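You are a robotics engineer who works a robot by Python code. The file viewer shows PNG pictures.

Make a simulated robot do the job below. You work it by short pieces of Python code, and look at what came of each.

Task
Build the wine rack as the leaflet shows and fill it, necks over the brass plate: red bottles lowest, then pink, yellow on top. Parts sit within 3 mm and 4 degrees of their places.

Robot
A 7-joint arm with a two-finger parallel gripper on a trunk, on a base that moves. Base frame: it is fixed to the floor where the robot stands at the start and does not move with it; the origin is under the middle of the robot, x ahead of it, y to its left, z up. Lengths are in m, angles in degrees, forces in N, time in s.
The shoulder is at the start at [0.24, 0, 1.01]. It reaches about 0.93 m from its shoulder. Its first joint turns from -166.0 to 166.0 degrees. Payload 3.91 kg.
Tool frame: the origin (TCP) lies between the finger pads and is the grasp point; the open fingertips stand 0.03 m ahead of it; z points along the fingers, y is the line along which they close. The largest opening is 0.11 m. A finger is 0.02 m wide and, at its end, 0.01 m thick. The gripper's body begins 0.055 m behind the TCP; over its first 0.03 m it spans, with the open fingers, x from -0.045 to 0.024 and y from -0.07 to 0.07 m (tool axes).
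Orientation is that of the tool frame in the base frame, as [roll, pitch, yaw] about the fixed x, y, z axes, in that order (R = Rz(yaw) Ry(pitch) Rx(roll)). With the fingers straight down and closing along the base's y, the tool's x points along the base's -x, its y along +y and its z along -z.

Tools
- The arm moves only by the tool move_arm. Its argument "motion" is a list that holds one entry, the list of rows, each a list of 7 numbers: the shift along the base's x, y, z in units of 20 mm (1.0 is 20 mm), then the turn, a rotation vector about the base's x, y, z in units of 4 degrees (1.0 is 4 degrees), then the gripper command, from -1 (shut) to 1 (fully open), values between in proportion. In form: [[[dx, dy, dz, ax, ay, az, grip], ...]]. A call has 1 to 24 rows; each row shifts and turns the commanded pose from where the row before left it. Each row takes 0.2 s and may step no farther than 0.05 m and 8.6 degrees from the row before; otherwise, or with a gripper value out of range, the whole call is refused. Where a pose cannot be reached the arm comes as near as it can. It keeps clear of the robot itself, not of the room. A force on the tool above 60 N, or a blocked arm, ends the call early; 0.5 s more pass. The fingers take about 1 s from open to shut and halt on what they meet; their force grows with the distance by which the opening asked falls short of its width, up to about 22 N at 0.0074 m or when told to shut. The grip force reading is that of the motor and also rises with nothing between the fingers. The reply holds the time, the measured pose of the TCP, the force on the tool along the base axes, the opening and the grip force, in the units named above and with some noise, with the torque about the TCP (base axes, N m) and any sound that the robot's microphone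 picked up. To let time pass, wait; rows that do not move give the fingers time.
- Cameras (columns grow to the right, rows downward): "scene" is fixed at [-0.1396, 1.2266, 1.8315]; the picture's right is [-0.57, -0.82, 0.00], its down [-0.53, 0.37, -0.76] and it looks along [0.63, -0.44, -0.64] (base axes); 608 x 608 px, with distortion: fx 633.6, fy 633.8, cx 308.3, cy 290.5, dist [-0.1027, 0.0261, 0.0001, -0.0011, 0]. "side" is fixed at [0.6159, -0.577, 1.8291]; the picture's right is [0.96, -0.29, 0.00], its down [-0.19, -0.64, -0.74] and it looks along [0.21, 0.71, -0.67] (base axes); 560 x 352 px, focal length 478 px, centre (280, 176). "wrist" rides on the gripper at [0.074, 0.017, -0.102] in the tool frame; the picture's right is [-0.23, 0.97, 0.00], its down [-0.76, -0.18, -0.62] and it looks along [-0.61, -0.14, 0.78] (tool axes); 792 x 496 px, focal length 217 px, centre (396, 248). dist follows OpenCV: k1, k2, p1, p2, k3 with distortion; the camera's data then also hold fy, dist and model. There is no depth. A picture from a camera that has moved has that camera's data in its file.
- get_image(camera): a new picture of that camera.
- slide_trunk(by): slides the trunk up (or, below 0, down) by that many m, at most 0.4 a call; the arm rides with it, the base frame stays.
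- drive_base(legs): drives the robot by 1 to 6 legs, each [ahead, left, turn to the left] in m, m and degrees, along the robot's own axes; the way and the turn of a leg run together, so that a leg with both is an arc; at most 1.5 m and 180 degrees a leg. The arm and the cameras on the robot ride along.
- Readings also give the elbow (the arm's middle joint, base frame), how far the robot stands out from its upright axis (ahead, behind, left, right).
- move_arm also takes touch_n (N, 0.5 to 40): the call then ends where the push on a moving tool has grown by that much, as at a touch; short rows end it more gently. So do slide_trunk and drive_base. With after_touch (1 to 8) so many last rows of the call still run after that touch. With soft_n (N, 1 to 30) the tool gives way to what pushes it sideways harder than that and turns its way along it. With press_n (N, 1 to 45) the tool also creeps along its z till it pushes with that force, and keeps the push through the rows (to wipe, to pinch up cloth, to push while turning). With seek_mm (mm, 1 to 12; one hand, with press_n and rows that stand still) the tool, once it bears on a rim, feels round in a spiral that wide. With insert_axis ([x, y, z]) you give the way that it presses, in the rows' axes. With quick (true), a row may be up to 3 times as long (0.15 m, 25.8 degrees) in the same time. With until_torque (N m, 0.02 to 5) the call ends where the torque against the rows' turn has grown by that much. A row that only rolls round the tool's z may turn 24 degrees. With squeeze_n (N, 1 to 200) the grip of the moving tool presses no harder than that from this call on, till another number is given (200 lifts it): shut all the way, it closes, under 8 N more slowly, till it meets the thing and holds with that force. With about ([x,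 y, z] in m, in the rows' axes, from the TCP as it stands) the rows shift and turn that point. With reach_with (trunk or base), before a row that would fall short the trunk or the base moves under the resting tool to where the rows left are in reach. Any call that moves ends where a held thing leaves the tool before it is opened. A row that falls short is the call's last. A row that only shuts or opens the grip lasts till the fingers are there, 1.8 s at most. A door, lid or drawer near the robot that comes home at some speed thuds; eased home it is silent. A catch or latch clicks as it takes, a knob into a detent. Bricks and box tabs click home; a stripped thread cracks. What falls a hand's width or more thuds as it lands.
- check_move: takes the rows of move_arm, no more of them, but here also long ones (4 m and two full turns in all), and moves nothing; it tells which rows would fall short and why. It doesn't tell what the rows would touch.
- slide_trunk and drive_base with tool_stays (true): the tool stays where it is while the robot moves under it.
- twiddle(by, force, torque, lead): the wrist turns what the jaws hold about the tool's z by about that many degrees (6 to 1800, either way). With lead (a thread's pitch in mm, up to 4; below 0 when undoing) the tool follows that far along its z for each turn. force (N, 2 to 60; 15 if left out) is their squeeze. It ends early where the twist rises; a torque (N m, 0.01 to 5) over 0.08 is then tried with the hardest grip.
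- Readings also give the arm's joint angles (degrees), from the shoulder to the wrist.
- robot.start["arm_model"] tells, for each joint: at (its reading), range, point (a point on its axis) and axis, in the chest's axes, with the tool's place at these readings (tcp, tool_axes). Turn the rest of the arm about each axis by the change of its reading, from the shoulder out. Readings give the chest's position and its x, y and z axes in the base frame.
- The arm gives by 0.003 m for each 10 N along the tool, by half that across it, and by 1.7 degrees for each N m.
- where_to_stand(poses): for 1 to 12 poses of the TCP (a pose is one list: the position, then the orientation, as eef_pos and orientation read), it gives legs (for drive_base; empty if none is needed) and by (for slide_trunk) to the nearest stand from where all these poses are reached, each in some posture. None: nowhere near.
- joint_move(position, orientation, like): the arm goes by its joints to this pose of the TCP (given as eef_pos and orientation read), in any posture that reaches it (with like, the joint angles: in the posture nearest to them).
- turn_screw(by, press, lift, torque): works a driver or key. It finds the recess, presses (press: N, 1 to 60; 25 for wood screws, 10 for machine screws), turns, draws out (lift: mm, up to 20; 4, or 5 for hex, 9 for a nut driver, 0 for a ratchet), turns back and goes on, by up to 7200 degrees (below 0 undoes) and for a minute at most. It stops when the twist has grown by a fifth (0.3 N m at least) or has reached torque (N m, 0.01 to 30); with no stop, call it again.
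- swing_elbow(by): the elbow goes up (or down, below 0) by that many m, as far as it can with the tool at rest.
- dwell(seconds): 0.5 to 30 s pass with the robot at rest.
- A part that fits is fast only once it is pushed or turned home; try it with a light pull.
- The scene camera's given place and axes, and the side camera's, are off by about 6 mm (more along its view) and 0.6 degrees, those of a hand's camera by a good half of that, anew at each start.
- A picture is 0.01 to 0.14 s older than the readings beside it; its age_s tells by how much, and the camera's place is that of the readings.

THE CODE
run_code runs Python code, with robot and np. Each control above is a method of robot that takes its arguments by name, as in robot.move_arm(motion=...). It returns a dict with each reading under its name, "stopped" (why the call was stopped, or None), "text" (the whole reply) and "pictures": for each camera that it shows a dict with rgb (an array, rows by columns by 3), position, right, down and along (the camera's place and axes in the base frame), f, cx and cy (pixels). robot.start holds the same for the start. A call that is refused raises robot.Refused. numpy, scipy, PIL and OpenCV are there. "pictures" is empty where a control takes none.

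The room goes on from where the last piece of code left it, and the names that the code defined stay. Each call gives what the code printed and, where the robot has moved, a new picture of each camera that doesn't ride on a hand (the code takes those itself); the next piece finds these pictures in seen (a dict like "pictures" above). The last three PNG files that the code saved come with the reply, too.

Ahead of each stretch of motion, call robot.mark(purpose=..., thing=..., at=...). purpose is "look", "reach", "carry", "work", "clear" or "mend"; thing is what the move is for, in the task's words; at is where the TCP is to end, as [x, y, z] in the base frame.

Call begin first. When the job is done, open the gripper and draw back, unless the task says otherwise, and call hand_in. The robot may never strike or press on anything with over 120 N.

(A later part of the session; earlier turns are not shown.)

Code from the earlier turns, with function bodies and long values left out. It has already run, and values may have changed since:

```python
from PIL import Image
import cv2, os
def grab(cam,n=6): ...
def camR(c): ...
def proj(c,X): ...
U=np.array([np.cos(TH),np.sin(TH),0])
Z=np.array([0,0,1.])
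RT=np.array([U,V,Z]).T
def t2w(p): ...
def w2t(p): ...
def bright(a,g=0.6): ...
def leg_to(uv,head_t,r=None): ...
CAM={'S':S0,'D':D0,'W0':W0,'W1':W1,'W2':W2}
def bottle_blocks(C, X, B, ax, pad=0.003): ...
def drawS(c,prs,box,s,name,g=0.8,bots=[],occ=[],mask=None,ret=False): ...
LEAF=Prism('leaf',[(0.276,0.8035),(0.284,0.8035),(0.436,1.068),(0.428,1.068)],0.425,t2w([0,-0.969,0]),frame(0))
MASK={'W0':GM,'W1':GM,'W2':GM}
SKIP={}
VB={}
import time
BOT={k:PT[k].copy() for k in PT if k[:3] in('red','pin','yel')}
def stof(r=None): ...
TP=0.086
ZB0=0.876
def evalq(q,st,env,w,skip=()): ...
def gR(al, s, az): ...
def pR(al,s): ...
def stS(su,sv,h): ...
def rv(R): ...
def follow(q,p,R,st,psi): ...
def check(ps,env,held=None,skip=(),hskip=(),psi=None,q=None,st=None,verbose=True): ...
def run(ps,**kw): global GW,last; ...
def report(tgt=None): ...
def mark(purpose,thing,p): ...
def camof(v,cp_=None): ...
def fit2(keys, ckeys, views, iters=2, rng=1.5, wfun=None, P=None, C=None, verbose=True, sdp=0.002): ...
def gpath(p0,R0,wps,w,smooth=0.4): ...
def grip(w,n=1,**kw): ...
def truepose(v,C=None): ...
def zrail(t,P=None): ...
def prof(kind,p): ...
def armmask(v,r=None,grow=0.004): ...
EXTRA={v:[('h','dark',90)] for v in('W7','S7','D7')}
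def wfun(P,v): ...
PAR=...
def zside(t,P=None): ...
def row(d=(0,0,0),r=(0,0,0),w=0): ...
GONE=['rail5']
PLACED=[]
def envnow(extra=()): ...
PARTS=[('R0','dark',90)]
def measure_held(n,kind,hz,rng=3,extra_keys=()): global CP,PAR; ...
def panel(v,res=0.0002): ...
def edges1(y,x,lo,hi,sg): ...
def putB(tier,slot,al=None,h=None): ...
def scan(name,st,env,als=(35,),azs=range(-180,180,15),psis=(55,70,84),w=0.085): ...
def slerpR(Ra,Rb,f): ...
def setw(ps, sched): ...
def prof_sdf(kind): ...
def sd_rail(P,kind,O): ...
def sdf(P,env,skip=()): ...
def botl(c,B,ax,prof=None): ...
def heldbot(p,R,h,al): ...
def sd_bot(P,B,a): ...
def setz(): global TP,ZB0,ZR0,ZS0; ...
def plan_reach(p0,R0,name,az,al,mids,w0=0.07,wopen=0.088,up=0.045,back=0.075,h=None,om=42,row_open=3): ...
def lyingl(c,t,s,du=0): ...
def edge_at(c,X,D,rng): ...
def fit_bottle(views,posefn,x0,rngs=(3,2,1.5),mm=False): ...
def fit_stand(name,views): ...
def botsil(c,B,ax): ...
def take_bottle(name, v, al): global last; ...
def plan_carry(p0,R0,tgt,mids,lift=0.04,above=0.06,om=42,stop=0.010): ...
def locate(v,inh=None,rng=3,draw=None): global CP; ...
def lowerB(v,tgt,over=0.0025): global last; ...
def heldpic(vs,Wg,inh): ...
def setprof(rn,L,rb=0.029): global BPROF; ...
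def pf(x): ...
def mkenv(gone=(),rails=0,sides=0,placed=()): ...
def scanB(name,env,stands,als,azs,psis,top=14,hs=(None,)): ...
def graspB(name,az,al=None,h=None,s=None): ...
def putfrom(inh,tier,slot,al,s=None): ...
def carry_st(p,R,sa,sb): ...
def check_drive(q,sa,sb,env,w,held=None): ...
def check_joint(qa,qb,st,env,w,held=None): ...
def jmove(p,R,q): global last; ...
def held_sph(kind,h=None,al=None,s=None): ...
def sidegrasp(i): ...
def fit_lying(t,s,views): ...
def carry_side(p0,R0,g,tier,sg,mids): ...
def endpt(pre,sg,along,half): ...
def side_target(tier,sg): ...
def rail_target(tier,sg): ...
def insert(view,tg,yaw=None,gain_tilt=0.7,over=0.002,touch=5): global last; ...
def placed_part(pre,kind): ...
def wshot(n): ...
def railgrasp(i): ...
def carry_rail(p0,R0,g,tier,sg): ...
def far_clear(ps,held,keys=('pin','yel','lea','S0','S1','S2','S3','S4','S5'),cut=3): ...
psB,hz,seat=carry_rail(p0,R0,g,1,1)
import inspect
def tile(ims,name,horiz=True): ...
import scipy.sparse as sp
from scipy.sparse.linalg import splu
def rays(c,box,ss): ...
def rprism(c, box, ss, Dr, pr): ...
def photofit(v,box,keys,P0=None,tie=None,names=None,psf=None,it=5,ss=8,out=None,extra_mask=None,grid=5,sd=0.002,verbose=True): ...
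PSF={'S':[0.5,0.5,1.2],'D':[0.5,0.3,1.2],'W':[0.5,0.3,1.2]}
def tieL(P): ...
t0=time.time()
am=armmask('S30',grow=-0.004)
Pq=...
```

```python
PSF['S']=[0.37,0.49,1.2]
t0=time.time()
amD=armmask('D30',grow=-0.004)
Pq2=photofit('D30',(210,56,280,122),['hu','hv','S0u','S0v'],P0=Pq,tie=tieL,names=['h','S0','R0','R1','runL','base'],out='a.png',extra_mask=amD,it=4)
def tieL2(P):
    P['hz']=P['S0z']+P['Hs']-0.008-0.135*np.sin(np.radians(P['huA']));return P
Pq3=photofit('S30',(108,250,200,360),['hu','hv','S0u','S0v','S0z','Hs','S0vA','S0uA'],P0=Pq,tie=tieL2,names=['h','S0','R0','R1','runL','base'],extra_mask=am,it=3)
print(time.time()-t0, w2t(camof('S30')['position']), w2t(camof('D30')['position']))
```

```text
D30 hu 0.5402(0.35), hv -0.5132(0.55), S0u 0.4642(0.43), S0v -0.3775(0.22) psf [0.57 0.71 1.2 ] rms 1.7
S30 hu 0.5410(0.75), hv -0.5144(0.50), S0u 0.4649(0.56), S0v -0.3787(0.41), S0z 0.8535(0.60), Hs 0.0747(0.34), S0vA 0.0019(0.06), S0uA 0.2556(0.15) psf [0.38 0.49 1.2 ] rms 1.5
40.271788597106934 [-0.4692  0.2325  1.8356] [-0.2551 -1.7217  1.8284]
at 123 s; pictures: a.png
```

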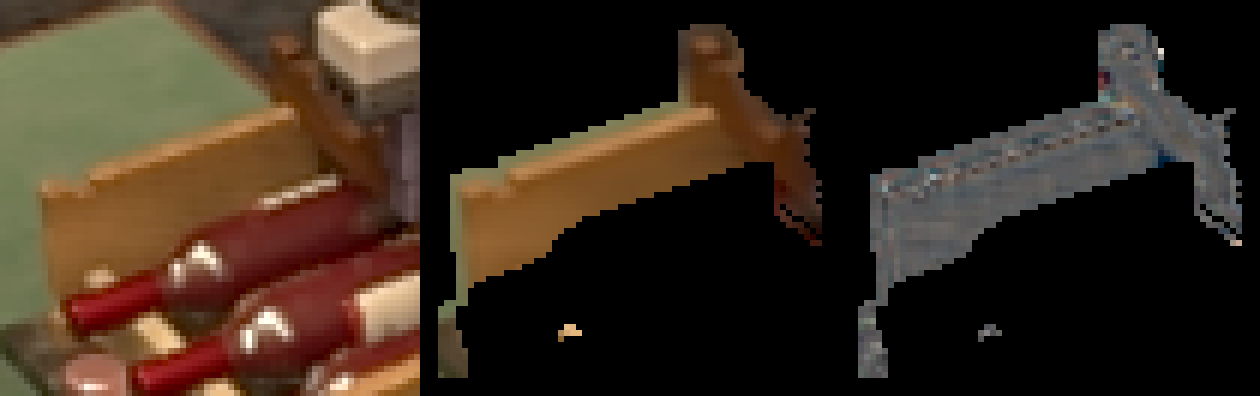

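```python
r=robot.dwell(seconds=0.6);print(r['text']);print(RT.T@np.array(r['contact_force']),RT.T@np.array(r['ft_torque']))
Pq4=photofit('S30',(203,205,232,236),['hu','hv'],P0=Pq,names=['h'],out='a.png',extra_mask=armmask('S30',grow=-0.009),it=4)
Pq5=photofit('D30',(250,112,295,160),['S1u','S1v'],P0=Pq,names=['h','S1','R0','R1','runR','base'],out='b.png',extra_mask=amD,it=4)
Pq6=photofit('D30',(252,56,316,116),['hu','hv','huA','hyaw'],P0=Pq2,tie=tieL,names=['h','S0','S1','R0'],out='c.png',extra_mask=armmask('D30',grow=-0.002),it=4)
```

```text
time_s: 123.4
eef_pos: [1.0359, 0.8087, 0.9578]
orientation: [-179.9, 0.1, -73.3]
contact_force: [0.3, 1.2, -0.7]
mean force: [0.19, 0.39, -0.38]
ft_torque: [0.1, 0.0, -0.07]
gripper_width: 0.0132
grasp_force: 22.3
joint angles: [-22.3, 90.6, 90.7, 80.1, 89.4, 89.4, 57.2]
elbow: [0.6819, 0.8746, 1.168]
trunk travel left (down, up): [-0.677, 0.005]
robot x, y, heading: [0.3124, 0.408, 41.6]
stands out: [0.87, 0.34, 0.34, 0.34]
chest position: [0.4147, 0.5007, 1.1625]
chest axes: [[0.747, 0.6649, -0.0001], [-0.6649, 0.747, 0.0], [0.0001, 0.0001, 1.0]]
[ 0.6303  1.0643 -0.7   ] [ 0.0958 -0.0286 -0.07  ]
S30 hu 0.5387(0.37), hv -0.5113(0.40) psf [0.6 0.3 1.2] rms 1.5
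D30 S1u 0.4637(0.29), S1v -0.6484(0.17) psf [0.37 0.67 1.2 ] rms 2.3
D30 hu 0.5404(0.45), hv -0.5129(0.75), huA 1.2024(0.18), hyaw 0.0074(0.18) psf [0.74 0.9  1.2 ] rms 2.0
at 123 s; pictures: scene, side, a.png, b.png, c.png
```

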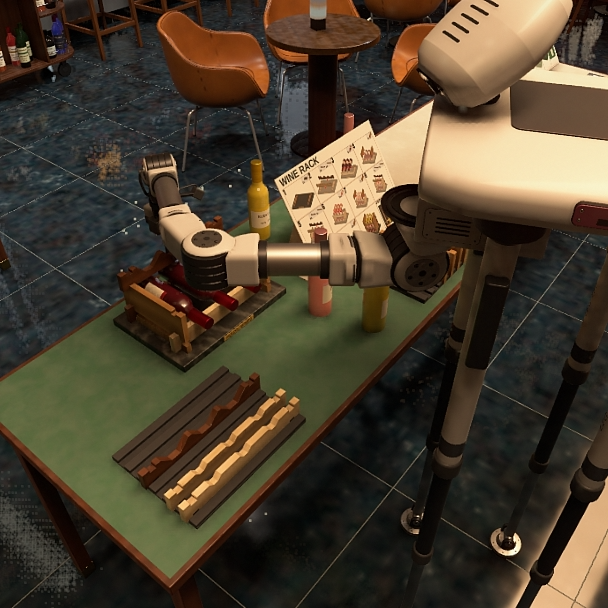

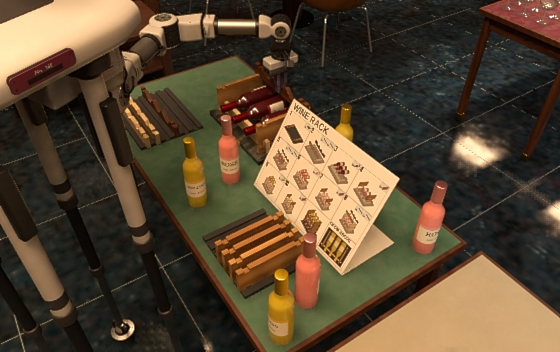

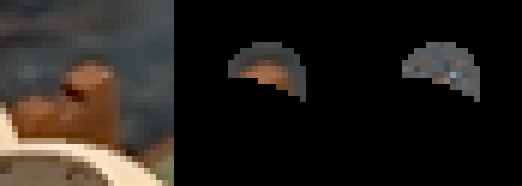

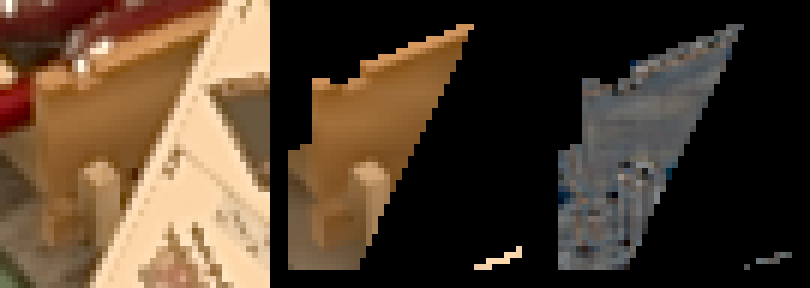

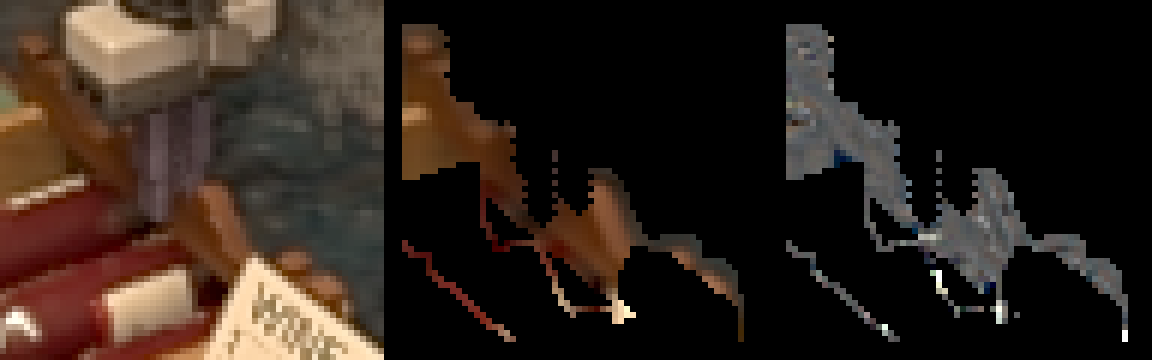

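```python
p0,R0=truepose('W30')
mark('mend','dark rail',p0+[0.0006,0.0007,-0.005])
rw=[row([0,0,0.0015]),row([0.0006,0.0007,0],[0,0,-0.27]),row(),row()]+[row([0,0,-0.0026],[-0.3,0,0])]*3+[row()]
last=robot.move_arm(motion=[rw],touch_n=5);report()
vs=measure_held(31,'dark',hz,extra_keys=['S0u','S0v','S1u','S1v'])
print({k:round(PAR[k],4) for k in ['hu','hv','hz','hyaw','huA','hvA','S0u','S0v','S1u','S1v']},zrail(1))
drawS(camof('S31'),wfun(PAR,'S31'),(100,190,260,350),6,'a.png',g=0.7,bots=VB['S31'],occ=[LEAF],mask=MASK['S31'])
```

```text
t 125.5 at [ 0.5417 -0.5126  0.9535] F [-0.2  0.7  0.6] T [-0.04  0.02  0.01] w 0.0132 g 22.1 stop stopped in row 8: the force on the tool changed by as much as was asked; the commanded pose now lies on the row's line, as far along as the tool got
    q [-22.6, 90.1, 90.7, 79.9, 89.4, 88.7, 57.9] psi 89 shz 1.1624 []
W31 1301 0.16; S31 1530 0.14; D31 913 0.09; 
hu 0.5422(0.32), hv -0.5137(0.28), hz 0.9139(0.39), hyaw -0.0591(0.16), huA 0.0185(0.20), hvA 0.0881(0.26), S0u 0.4648(0.33), S0v -0.3788(0.21), S1u 0.4640(0.90), S1v -0.6474(0.61)
W31_0 0.48(0.14), W31_1 -0.15(0.26), W31_2 -0.53(0.28), W31_3 0.01(0.02), W31_4 -0.01(0.03), W31_5 0.01(0.02)
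{'hu': np.float64(0.5422), 'hv': np.float64(-0.5137), 'hz': np.float64(0.9139), 'hyaw': np.float64(-0.0591), 'huA': np.float64(0.0185), 'hvA': np.float64(0.0881), 'S0u': np.float64(0.4648), 'S0v': np.float64(-0.3788), 'S1u': np.float64(0.464), 'S1v': np.float64(-0.6474)} 0.9128021123198441
at 126 s; pictures: scene, side, a.png
```

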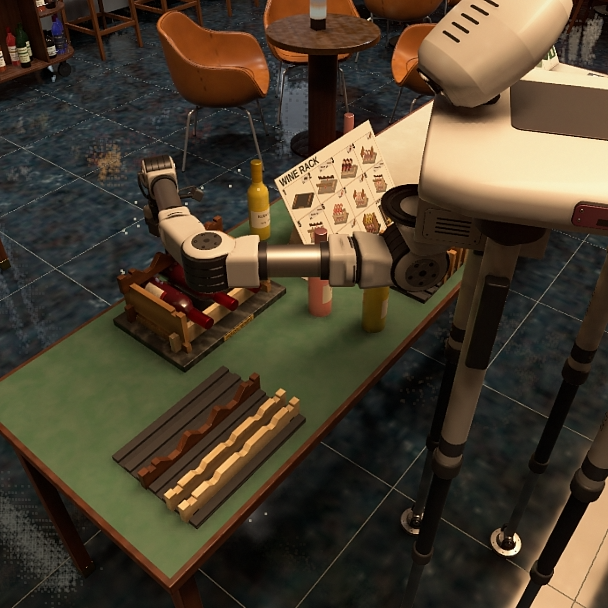

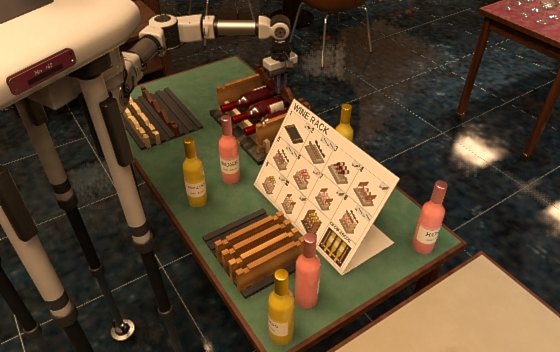

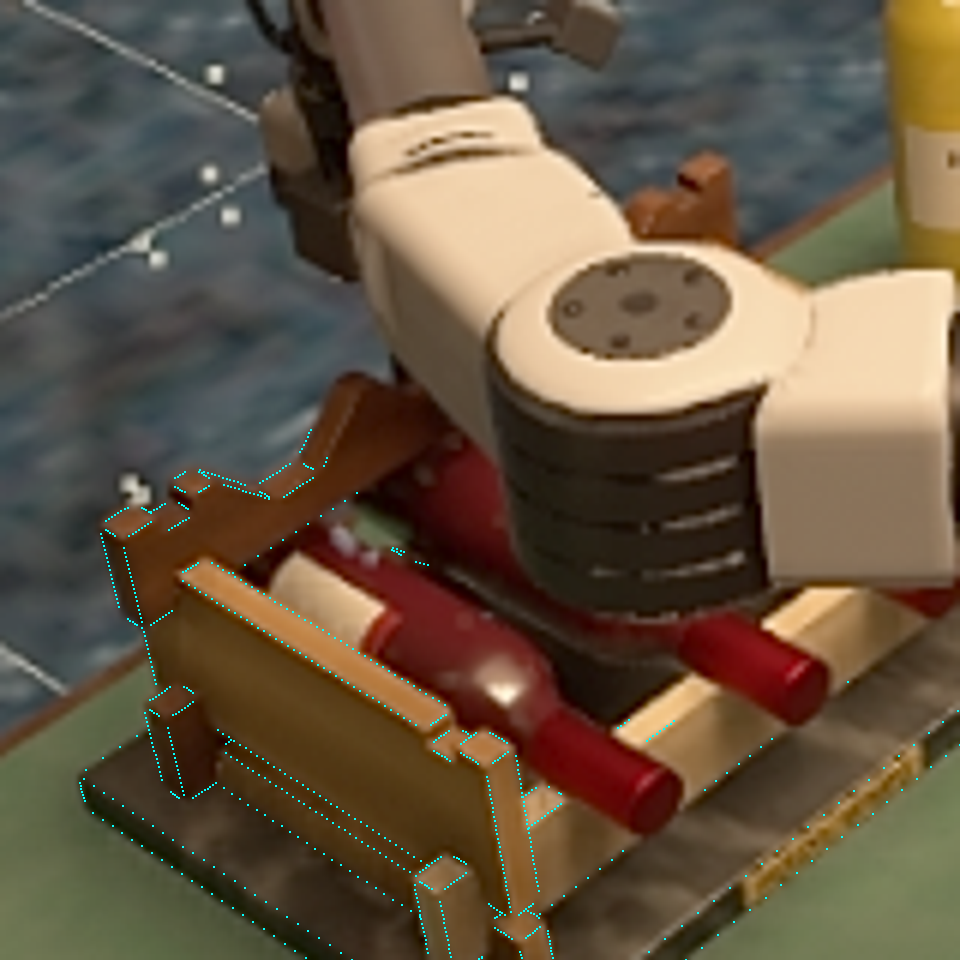

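```python
placed_part('R2','dark');NR=3
p0,R0=truepose('W31')
g,Rg=railgrasp(1);print(g)
wps=[(p0+[0,0,0.05],R0,0.12),(np.array([0.40,-0.42,1.025]),Rg,0.23),(np.array([0.20,-0.28,0.97]),Rg,0.23),(g+[0.008,0,0.075],Rg,0.2),(g+[0,0,0.04],Rg,0.14),(g,Rg,0.08)]
psA=gpath(p0,R0,wps,0.023);print(len(psA))
r=check(psA,envnow(),skip=['rail1','R2'])
print(list(envnow().keys()))
```

```text
[ 0.1093 -0.2475  0.8505]
21
20 rows {'arm': (0.1134, 'R2', 0.0), 'hand': (0.0494, 'R2', 0.0), 'fing': (0.007, 'rail0', 18.5), 'self': (0.0365, 'legs', 19.0), 'joint': (19.8, 4.0, 15.0), 'ok': True, 'step': np.float64(7.7)} end [-103.   83.  104.  125.  104.   82.   91.] psi 89
['table', 'table2', 'base', 'leaf', 'leafback', 'pinkA', 'pinkB', 'pinkC', 'yelA', 'yelB', 'yelC', 'trayS', 'trayL', 'rail0', 'rail1', 'side2', 'side3', 'rail3', 'side4', 'side5', 'run-1', 'run1', 'R0', 'R1', 'R2', 'S0', 'S1', 'B00', 'B01', 'B0-1']
at 126 s; pictures: none, as the robot has not moved
```

```python
mark('clear','dark rail',p0)
last=robot.move_arm(motion=[grip(0.023)]);report()
mark('reach','light rail',g)
run(psA)
p0,R0=wshot(32);print(p0,g,np.degrees(rv(R0@Rg.T)))
drawS(camof('W32'),wfun(PAR,'W32'),(200,0,640,340),3,'a.png',g=0.7,bots=VB['W32'],occ=[LEAF],mask=MASK['W32'])
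```

```text
t 126.5 at [ 0.5417 -0.5126  0.9535] F [ 0.2  1.  -0.8] T [0.02 0.   0.03] w 0.0234 g 0.0 stop None
    q [-22.6, 90.1, 90.7, 79.9, 89.4, 88.7, 57.9] psi 89 shz 1.1625 []
t 130.8 at [ 0.1087 -0.2465  0.8516] err mm [-0.6  1.   1.1] deg [ 0.04 -0.1   0.16] F [-1.2 -0.4 -0.3] T [-0.01 -0.01 -0.04] w 0.0234 g 0.1 stop None
    q [-103.5, 82.1, 103.4, 125.4, 104.2, 83.7, 91.2] psi 91 shz 1.1604 []
W32 1110 0.22; 
W32_0 1.33(0.06), W32_1 0.20(0.07), W32_2 -0.87(0.06), W32_3 -0.01(0.04), W32_4 0.01(0.03), W32_5 0.03(0.02)
[ 0.11   -0.2463  0.8507] [ 0.1093 -0.2475  0.8505] [ 0.0202 -0.0885  0.1841]
at 131 s; pictures: scene, side, a.png
```

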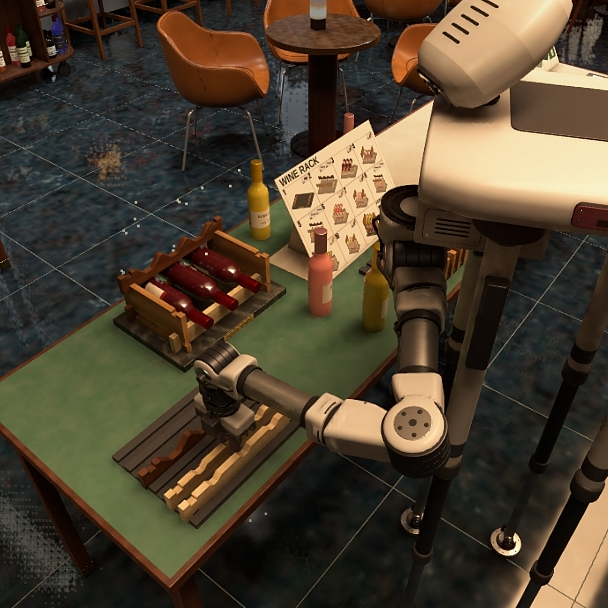

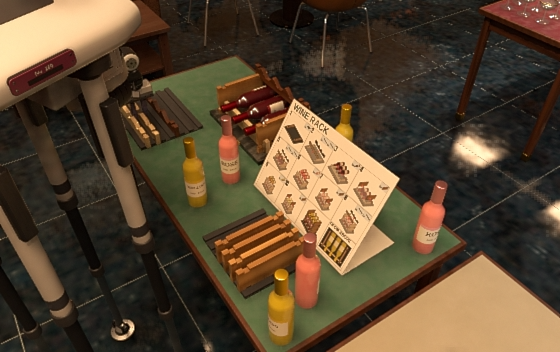

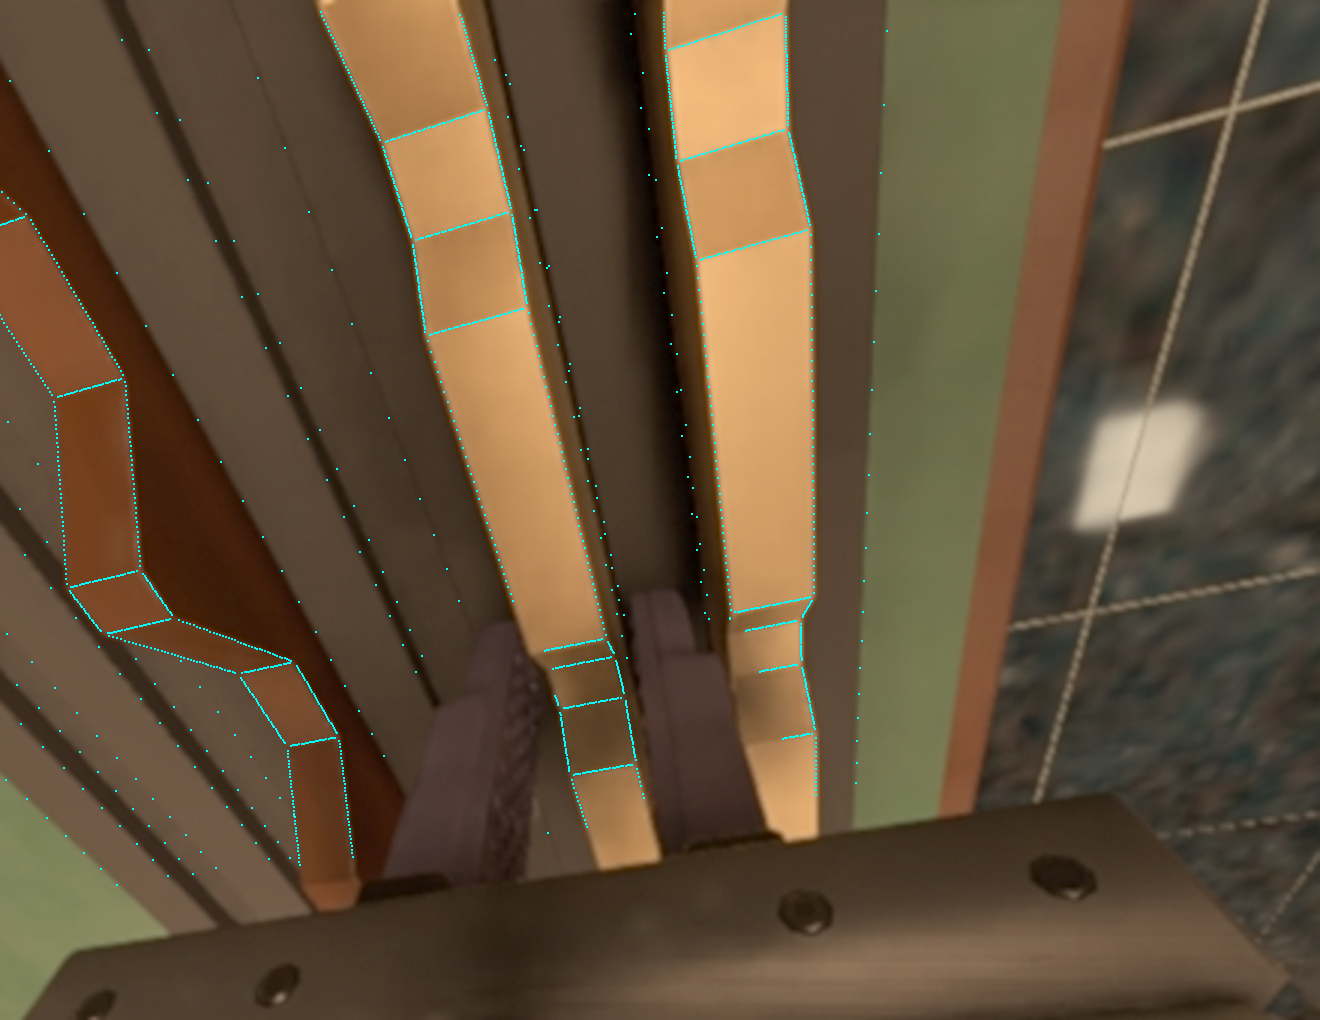

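```python
def fixshots(n,f=12):
    vs=['S%d'%n,'D%d'%n];CAM[vs[0]]=grab('scene',f);CAM[vs[1]]=grab('side',f)
    for v in vs:
        MASK[v]=armmask(v);SKIP[v]=tuple(GONE);EXTRA[v]=list(PARTS)
        VB[v]=[(t2w([b[0],b[1],PAR['zt']]),Z) for k,b in BOT.items() if k not in GONE]+[(t2w([PAR['ru']+0.116,PAR['rv']+0.08*s,ZB0+TP*t]),-U) for t,s in PLACED]
    return vs
vs=fixshots(32)
ks=['S0u','S0v','S0yaw','S1u','S1v','S1yaw','R2u','R2v','R2z','R2yaw']
P_,C_=fit2(ks,{},vs,iters=4,rng=2,wfun=wfun,sdp=0.002)
NM=['S0','S1','R0','R1','R2','runL','runR','base']
t0=time.time()
Pq=photofit('S32',(108,208,290,360),['S0u','S0v','S0yaw','S1u','S1v','S1yaw','R2u','R2v','R2yaw','R1u','R1v'],P0=dict(P_,R2z=0.9128),names=NM,extra_mask=MASK['S32'],out='a.png',it=3,ss=6)
print(time.time()-t0)
Pq2=photofit('D32',(210,56,316,165),['S0u','S0v','S1u','S1v','R2u','R2v'],P0=Pq,names=NM,extra_mask=MASK['D32'],out='b.png',it=3,ss=6)
print(time.time()-t0)
```

```text
S32 1300 0.15; D32 890 0.09; 
S0u 0.4648(0.46), S0v -0.3788(0.22), S0yaw 0.1355(0.18), S1u 0.4644(0.45), S1v -0.6496(0.30), S1yaw -0.0364(0.23), R2u 0.5419(0.57), R2v -0.5137(0.49), R2z 0.9142(0.53), R2yaw -0.1040(0.19)
S32 S0u 0.4650(0.10), S0v -0.3789(0.04), S0yaw -0.0050(0.03), S1u 0.4651(0.10), S1v -0.6499(0.05), S1yaw -0.0843(0.05), R2u 0.5434(0.09), R2v -0.5145(0.09), R2yaw -0.0031(0.05), R1u 0.3868(0.05), R1v -0.5137(0.10) psf [0.38 0.48 1.2 ] rms 1.9
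79.92888569831848
D32 S0u 0.4646(0.25), S0v -0.3775(0.16), S1u 0.4644(0.33), S1v -0.6486(0.23), R2u 0.5425(0.17), R2v -0.5117(0.29) psf [0.53 0.75 1.2 ] rms 2.3
98.6397910118103
at 131 s; pictures: b.png
```

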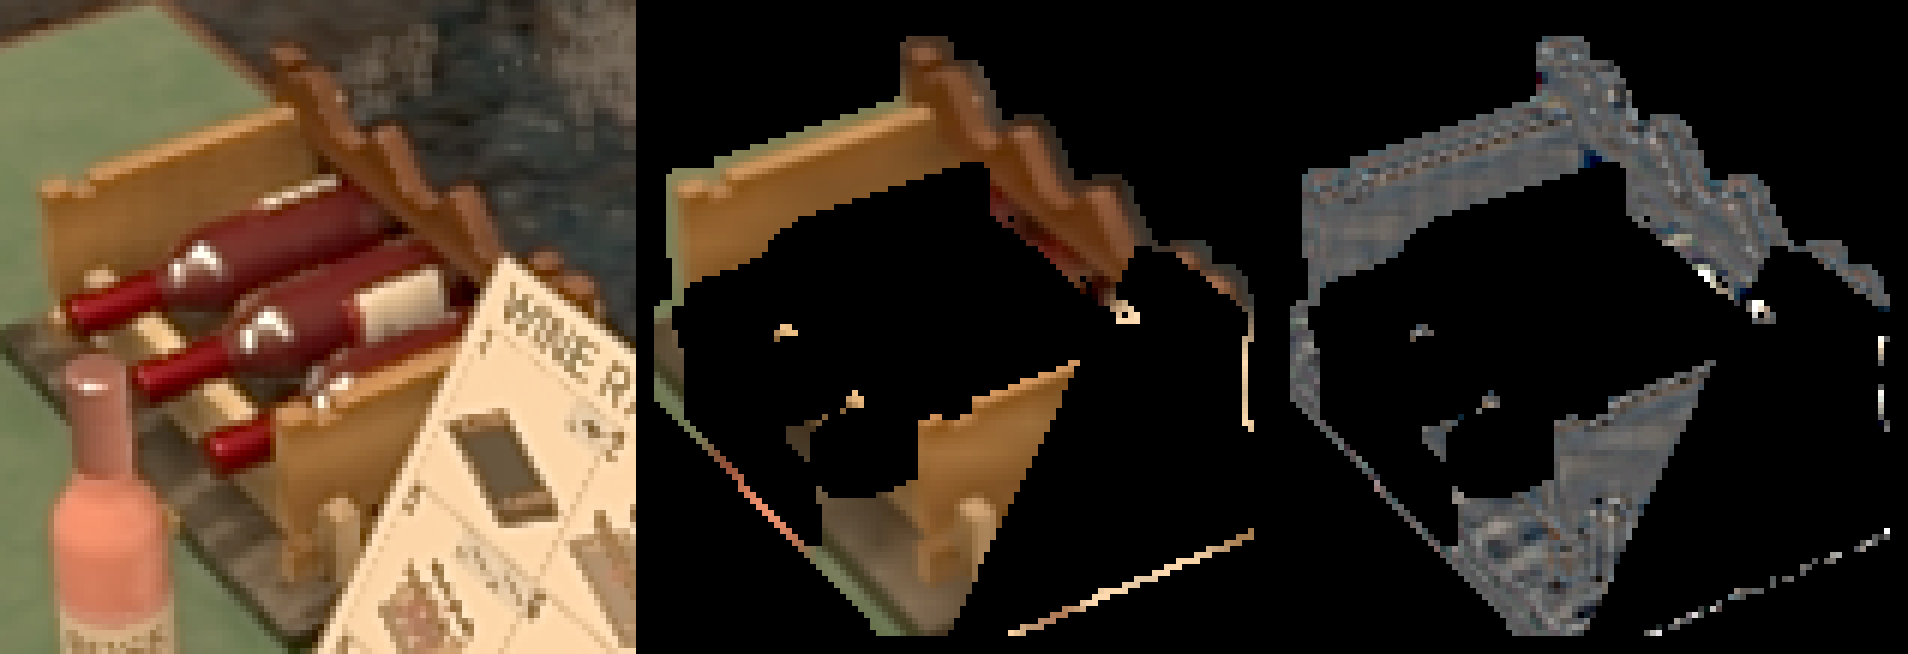

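```python
PAR.update(zm=0.8047,ztL=0.8487,ztS=0.8806,Hd=0.044,Hl=0.044,Hs=0.0759,zb=0.8188,Hu=0.0229);setz()
PAR.update(R0z=zrail(0),R1z=zrail(0),S0z=zside(0),S1z=zside(0),R2z=zrail(1),S0uA=0.,S1uA=0.)
PAR,CP=fit2(['S0u','S0v','S0yaw','S1u','S1v','S1yaw','R2u','R2v','R2yaw','R1u','R1v'],{},['S32','D32'],iters=4,rng=2,wfun=wfun,sdp=0.002)
p0,R0=locate('W32')
psB,hz,seat=carry_rail(p0,R0,g,1,-1);print(hz,seat)
GONE.append('rail1');HR=held_sph('rail',hz)
r=check(psB,envnow(),held=HR,hskip=['trayL']);far_clear(psB,HR)
```

```text
0.08790000000000012 0.8257 0.8536999999999999 0.8746999999999999
S32 1307 0.17; D32 940 0.09; 
S0u 0.4641(0.46), S0v -0.3785(0.21), S0yaw 0.1146(0.18), S1u 0.4636(0.42), S1v -0.6485(0.28), S1yaw 0.0934(0.22), R2u 0.5420(0.33), R2v -0.5137(0.43), R2yaw -0.0970(0.19), R1u 0.3867(0.24), R1v -0.5137(0.45)
W32 1101 0.24; 
W32_0 1.35(0.06), W32_1 0.20(0.07), W32_2 -0.94(0.06), W32_3 -0.01(0.04), W32_4 0.02(0.03), W32_5 0.03(0.02)
0.04591004936069476 [ 0.386  -0.5129  0.9595]
16 rows {'arm': (0.1177, 'rail0', 0.0), 'hand': (0.0525, 'rail0', 0.0), 'fing': (0.0073, 'trayL', 0.0), 'self': (0.0352, 'legs', 0.0), 'joint': (19.8, 4.0, 4.0), 'held': (0.0035, 'S0', 16.0), 'heldself': (0.165, '', 11.5), 'ok': True, 'step': np.float64(6.8)} end [-43.  91.  87. 115.  88.  92.  42.] psi 91
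far (0.0295, 'S1', 13.0) (0.1385, 'S0', 10.0) (0.0663, 'S0', 10.0)
at 131 s; pictures: none, as the robot has not moved
```

```python
mark('reach','light rail',p0)
last=robot.move_arm(motion=[grip(0)]);report()
mark('carry','light rail',seat)
run(psB)
vs=measure_held(33,'light',hz)
tg,yaw=rail_target(1,-1)
drawS(camof('S33'),wfun(PAR,'S33'),(100,190,300,370),5,'a.png',g=0.7,bots=VB['S33'],occ=[LEAF],mask=MASK['S33'])
drawS(camof('W33'),wfun(PAR,'W33'),(100,0,720,340),2.4,'b.png',g=0.7,bots=VB['W33'],occ=[LEAF],mask=MASK['W33'])
```

```text
t 131.6 at [ 0.1087 -0.2465  0.8516] F [-0.7 -1.   0.2] T [0.01 0.02 0.02] w 0.0139 g 22.1 stop None
    q [-103.5, 82.2, 103.4, 125.4, 104.2, 83.7, 91.2] psi 91 shz 1.1604 []
t 135.3 at [ 0.3849 -0.515   0.9789] err mm [-1.1 -2.1  0.4] deg [ 0.04 -0.03 -0.26] F [-0.1  0.  -2.6] T [-0.    0.03 -0.03] w 0.0139 g 21.6 stop None
    q [-42.6, 93.4, 88.1, 115.6, 86.2, 90.3, 42.2] psi 88 shz 1.1577 []
W33 1352 0.17; S33 1401 0.18; D33 963 0.08; 
hu 0.3852(0.14), hv -0.5153(0.10), hz 0.9329(0.23), hyaw -0.3099(0.06), huA 0.1555(0.13), hvA 0.0540(0.14)
W33_0 0.22(0.11), W33_1 0.73(0.10), W33_2 -0.11(0.06), W33_3 0.02(0.03), W33_4 -0.01(0.02), W33_5 -0.02(0.01)
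target [ 0.3863 -0.5138] -0.012678390898372388 nominal [ 0.3861 -0.514   0.9136]
at 135 s; pictures: scene, side, a.png, b.png
```

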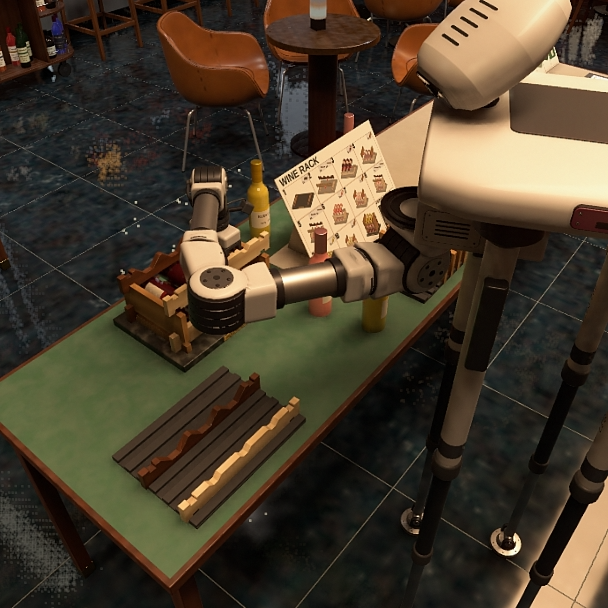

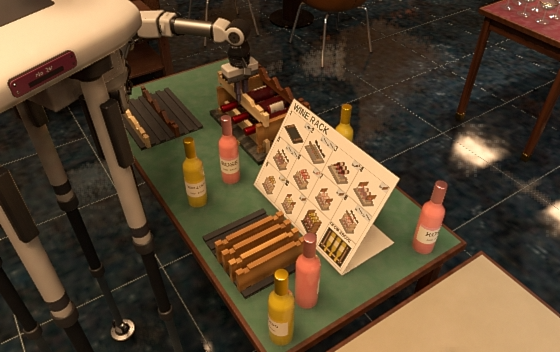

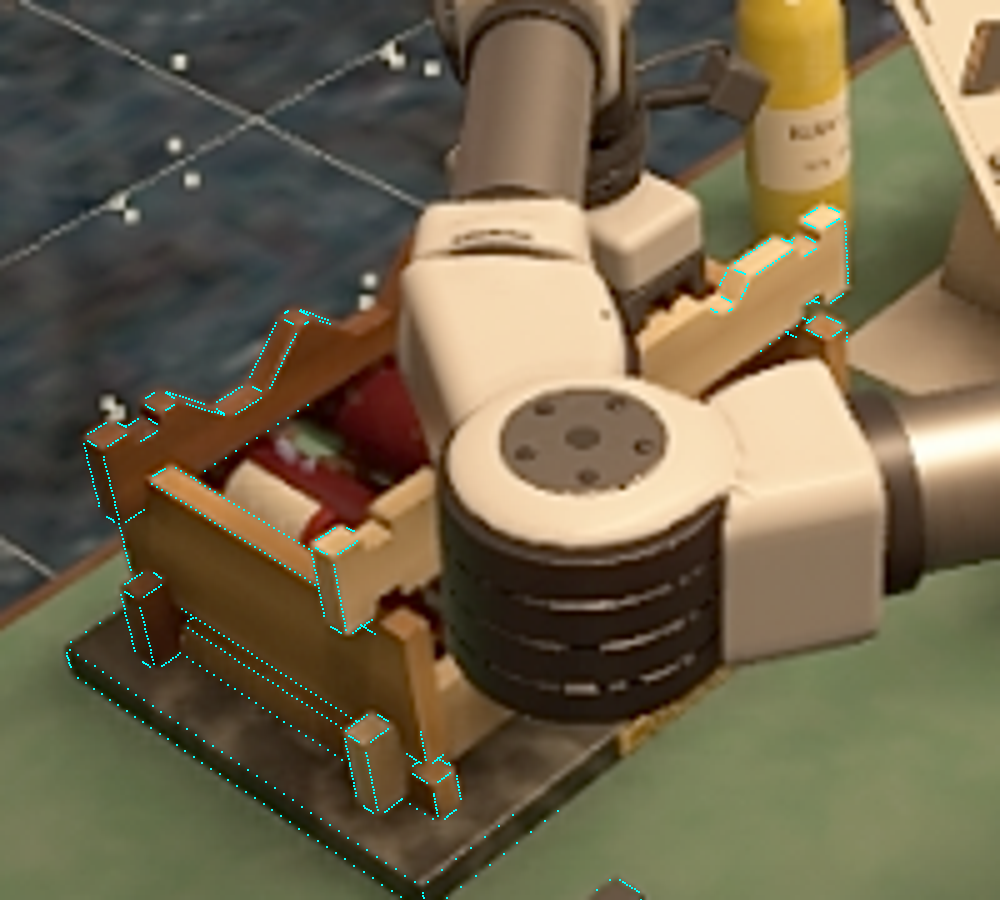

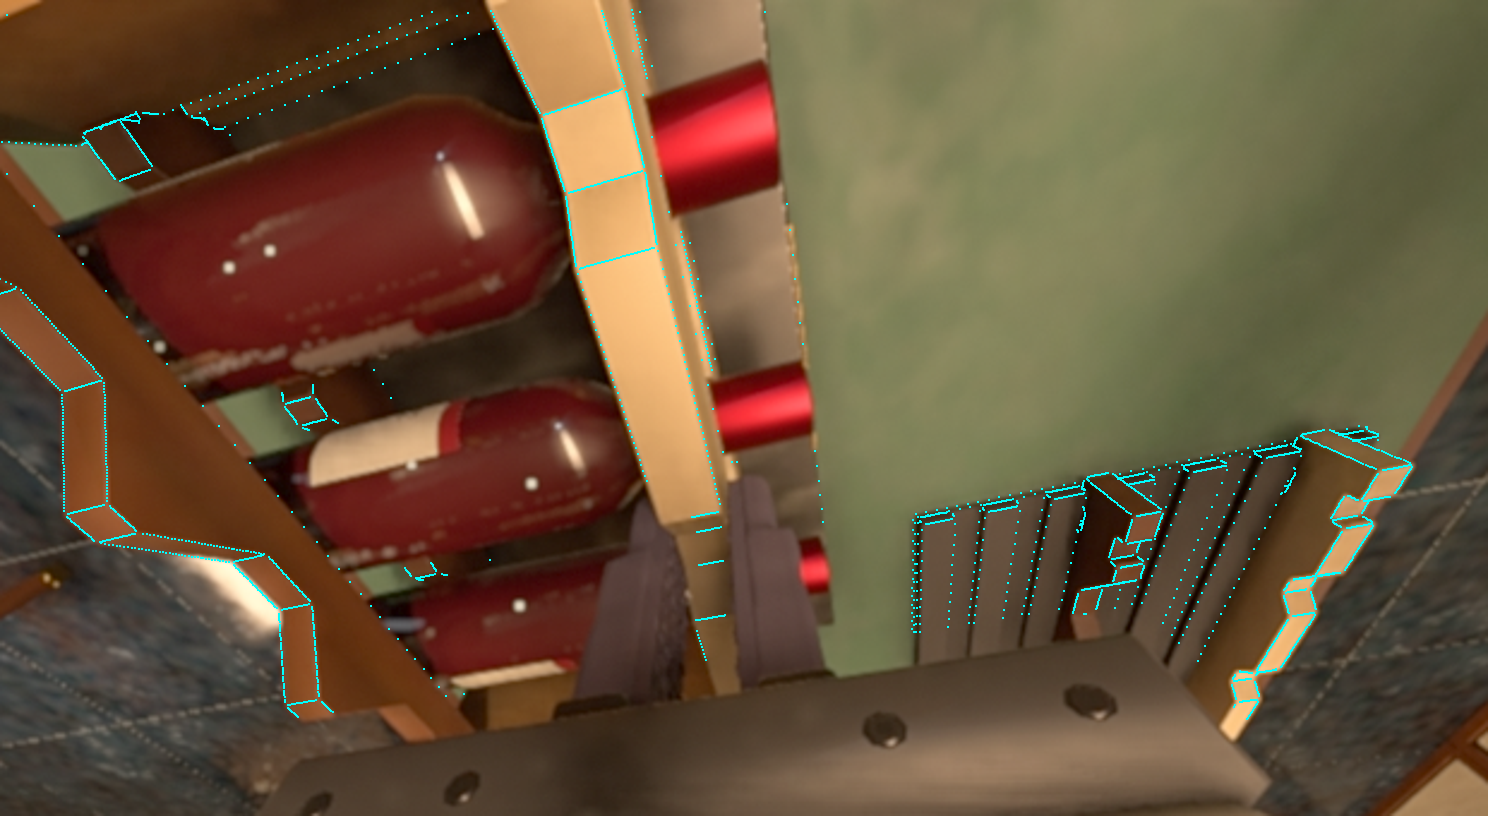

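```python
tg=np.array([0.3865,-0.5138,zrail(1)])
mark('carry','light rail',tg+[0,0,hz])
insert('W33',tg,-0.03)
vs=measure_held(34,'light',hz);print(zrail(1))
```

```text
shift [  1.2937   1.5879 -19.3385] turn [-0.1088 -0.0378  0.2799]
t 137.2 at [ 0.3857 -0.5117  0.9594] err mm [-0.8  0.9 -0. ] deg [0.01 0.13 0.24] F [-0.2 -0.5  0.7] T [ 0.02 -0.03 -0.03] w 0.0139 g 22.1 stop stopped in row 7: the force on the tool changed by as much as was asked; the commanded pose now lies on the row's line, as far along as the tool got
    q [-42.6, 92.2, 90.3, 115.4, 88.3, 88.8, 42.0] psi 88 shz 1.1578 []
W34 1343 0.17; S34 1403 0.18; D34 959 0.09; 
hu 0.3867(0.14), hv -0.5135(0.10), hz 0.9137(0.23), hyaw 0.1053(0.06), huA 0.0987(0.13), hvA 0.0190(0.14)
W34_0 0.70(0.11), W34_1 -0.69(0.10), W34_2 0.05(0.06), W34_3 0.02(0.03), W34_4 -0.07(0.02), W34_5 -0.08(0.01)
0.9136000000000001
at 137 s; pictures: scene, side
```

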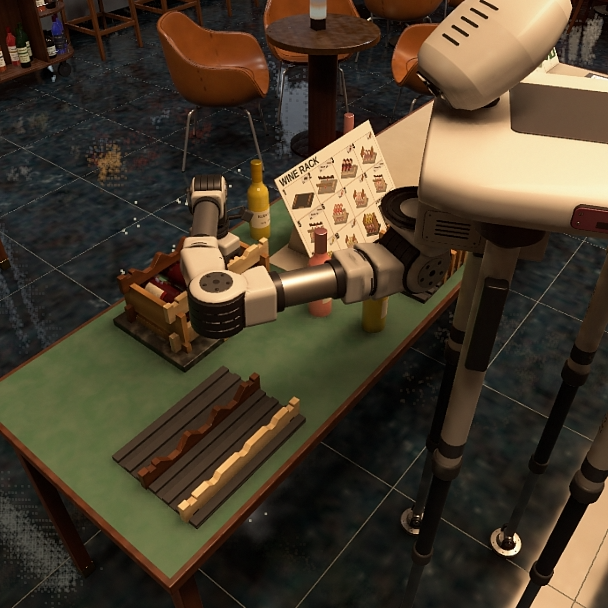

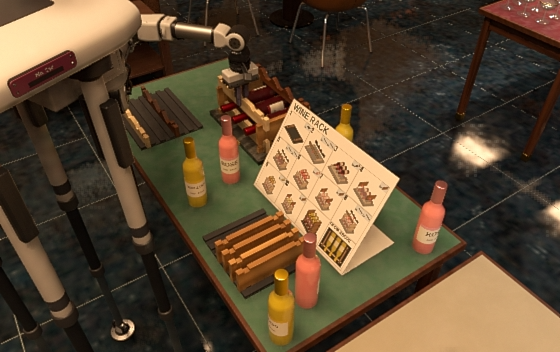

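```python
placed_part('R3','light');NR=4
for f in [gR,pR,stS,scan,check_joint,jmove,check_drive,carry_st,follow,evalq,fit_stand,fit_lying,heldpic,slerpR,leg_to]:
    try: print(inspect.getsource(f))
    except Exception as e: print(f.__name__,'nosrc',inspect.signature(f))
print(BOT, stof(), last['joint angles'])
env=envnow()
for SS,Z0 in[(1,0.012),(-1,0.014)]:
    for nm in['pinkA','pinkB']:
        print('--',nm,SS);scanB(nm,env,[(-0.05,-0.59,25)],[35],range(-180,180,15),range(20,131,15),top=8)
```

```text
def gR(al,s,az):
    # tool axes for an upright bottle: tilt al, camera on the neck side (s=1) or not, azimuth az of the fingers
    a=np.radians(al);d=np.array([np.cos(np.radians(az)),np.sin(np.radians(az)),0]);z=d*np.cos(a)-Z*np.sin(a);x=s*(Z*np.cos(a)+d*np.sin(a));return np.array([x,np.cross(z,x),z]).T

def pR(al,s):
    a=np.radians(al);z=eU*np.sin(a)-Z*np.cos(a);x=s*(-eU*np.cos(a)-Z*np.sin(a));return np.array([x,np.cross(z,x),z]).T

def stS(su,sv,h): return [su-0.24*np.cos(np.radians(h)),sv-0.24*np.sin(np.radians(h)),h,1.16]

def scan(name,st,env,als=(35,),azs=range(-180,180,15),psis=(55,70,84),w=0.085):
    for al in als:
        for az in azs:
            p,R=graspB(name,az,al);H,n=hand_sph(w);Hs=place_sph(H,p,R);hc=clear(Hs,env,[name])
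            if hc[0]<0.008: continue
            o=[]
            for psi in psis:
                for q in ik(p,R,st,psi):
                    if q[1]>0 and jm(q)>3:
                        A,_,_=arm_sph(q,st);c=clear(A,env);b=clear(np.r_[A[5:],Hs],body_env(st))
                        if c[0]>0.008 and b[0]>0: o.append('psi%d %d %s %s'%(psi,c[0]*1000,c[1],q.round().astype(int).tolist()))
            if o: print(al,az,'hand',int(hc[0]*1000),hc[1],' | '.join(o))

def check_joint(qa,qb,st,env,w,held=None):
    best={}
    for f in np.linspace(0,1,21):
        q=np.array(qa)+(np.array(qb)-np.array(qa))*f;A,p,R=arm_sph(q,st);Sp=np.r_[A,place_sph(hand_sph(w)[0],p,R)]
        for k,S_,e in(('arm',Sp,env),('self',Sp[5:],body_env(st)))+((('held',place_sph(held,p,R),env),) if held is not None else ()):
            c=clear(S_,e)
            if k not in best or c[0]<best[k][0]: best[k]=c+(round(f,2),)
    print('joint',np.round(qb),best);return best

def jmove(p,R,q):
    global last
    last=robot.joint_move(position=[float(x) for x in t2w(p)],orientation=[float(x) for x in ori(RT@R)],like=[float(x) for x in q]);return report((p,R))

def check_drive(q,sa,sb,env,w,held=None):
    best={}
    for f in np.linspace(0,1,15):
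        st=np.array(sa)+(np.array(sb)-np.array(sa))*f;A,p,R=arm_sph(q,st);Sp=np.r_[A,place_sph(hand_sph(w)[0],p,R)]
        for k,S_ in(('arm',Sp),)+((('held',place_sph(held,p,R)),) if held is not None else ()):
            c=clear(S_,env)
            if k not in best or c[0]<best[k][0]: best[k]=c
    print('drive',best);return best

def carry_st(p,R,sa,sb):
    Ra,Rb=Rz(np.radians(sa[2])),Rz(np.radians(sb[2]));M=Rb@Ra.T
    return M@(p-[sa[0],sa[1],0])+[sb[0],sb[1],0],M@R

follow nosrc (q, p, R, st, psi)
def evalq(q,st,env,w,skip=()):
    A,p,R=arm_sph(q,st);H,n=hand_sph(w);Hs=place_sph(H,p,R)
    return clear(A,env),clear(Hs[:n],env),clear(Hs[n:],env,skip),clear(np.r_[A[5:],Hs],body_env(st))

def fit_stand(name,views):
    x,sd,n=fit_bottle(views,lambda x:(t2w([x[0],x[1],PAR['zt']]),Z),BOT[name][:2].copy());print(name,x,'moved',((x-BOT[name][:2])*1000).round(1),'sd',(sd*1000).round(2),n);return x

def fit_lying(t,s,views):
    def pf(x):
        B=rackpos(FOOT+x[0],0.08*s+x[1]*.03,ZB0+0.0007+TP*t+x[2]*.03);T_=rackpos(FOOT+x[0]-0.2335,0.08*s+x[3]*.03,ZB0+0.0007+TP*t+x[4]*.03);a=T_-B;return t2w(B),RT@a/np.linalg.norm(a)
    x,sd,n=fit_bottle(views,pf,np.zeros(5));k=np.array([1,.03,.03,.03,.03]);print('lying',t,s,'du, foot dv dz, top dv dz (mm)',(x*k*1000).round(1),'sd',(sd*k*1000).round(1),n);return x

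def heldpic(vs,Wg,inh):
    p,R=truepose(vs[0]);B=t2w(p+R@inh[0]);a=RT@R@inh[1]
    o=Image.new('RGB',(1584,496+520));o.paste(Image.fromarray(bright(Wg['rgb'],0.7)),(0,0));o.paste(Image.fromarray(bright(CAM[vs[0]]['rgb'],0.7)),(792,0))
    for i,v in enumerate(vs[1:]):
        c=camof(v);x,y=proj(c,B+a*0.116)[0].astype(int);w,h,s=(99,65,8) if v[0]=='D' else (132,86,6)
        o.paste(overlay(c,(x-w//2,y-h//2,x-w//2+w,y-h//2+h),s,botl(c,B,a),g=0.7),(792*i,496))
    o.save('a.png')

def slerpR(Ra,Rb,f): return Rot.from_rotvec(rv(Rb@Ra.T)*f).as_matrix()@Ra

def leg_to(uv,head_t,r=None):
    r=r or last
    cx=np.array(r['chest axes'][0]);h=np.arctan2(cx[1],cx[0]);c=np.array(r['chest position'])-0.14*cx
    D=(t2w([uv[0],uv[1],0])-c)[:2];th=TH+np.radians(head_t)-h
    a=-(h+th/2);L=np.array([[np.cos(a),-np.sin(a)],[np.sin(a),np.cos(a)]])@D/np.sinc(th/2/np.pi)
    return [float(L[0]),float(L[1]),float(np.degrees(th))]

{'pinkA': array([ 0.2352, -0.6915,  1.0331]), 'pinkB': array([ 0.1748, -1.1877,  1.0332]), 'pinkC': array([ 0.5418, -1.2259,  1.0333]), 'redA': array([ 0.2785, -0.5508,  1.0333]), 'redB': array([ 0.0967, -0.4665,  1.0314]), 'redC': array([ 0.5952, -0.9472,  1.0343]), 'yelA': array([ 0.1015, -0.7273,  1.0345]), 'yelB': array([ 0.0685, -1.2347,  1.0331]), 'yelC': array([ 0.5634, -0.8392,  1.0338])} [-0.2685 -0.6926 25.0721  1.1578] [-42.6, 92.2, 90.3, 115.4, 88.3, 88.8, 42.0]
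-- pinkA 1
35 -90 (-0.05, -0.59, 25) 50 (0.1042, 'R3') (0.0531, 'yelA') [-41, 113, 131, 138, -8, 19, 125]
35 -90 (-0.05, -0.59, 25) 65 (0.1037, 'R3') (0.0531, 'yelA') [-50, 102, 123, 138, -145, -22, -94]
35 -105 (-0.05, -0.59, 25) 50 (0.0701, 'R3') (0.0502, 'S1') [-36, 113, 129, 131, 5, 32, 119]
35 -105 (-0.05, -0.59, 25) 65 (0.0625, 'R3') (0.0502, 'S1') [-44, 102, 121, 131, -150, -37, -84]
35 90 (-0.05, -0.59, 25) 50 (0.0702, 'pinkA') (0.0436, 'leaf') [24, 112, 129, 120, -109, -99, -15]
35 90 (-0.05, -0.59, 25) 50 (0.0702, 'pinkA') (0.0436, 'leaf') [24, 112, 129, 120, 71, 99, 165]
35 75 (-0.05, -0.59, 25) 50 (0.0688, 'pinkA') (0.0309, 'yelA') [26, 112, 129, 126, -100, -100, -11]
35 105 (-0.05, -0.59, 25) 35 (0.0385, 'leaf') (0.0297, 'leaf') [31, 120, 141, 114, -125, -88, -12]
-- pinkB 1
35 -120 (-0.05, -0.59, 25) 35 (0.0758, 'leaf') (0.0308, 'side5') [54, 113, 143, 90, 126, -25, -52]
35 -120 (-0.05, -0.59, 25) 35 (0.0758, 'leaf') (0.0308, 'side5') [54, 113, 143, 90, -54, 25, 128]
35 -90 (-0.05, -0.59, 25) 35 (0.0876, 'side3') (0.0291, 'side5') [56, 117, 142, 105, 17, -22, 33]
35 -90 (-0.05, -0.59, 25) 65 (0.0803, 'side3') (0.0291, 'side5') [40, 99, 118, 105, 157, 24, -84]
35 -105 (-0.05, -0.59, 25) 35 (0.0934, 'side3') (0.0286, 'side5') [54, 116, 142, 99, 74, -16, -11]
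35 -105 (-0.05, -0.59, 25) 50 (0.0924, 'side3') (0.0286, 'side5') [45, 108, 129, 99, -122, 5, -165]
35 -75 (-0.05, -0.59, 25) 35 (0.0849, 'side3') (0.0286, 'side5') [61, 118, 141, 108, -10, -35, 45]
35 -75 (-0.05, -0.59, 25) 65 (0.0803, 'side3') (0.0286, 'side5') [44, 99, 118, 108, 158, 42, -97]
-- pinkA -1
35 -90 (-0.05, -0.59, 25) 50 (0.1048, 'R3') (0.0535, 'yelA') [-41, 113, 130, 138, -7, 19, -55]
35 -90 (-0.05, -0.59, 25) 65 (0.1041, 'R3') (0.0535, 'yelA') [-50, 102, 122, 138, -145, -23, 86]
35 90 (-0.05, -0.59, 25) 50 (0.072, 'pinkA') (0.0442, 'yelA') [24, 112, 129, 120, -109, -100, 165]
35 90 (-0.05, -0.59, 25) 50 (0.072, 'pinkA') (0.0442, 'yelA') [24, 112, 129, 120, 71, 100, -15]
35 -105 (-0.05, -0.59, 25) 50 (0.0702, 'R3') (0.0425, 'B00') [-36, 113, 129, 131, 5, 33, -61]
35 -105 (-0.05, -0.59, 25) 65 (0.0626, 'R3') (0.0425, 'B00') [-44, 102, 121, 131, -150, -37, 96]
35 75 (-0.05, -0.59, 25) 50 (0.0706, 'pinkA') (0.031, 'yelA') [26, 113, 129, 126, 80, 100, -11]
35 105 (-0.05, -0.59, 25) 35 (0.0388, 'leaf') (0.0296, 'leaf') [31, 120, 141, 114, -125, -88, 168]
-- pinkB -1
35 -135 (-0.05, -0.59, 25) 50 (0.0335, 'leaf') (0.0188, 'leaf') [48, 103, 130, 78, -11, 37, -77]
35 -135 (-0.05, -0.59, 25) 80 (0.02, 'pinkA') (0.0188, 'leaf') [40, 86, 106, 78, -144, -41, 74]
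at 137 s; pictures: none, as the robot has not moved
```

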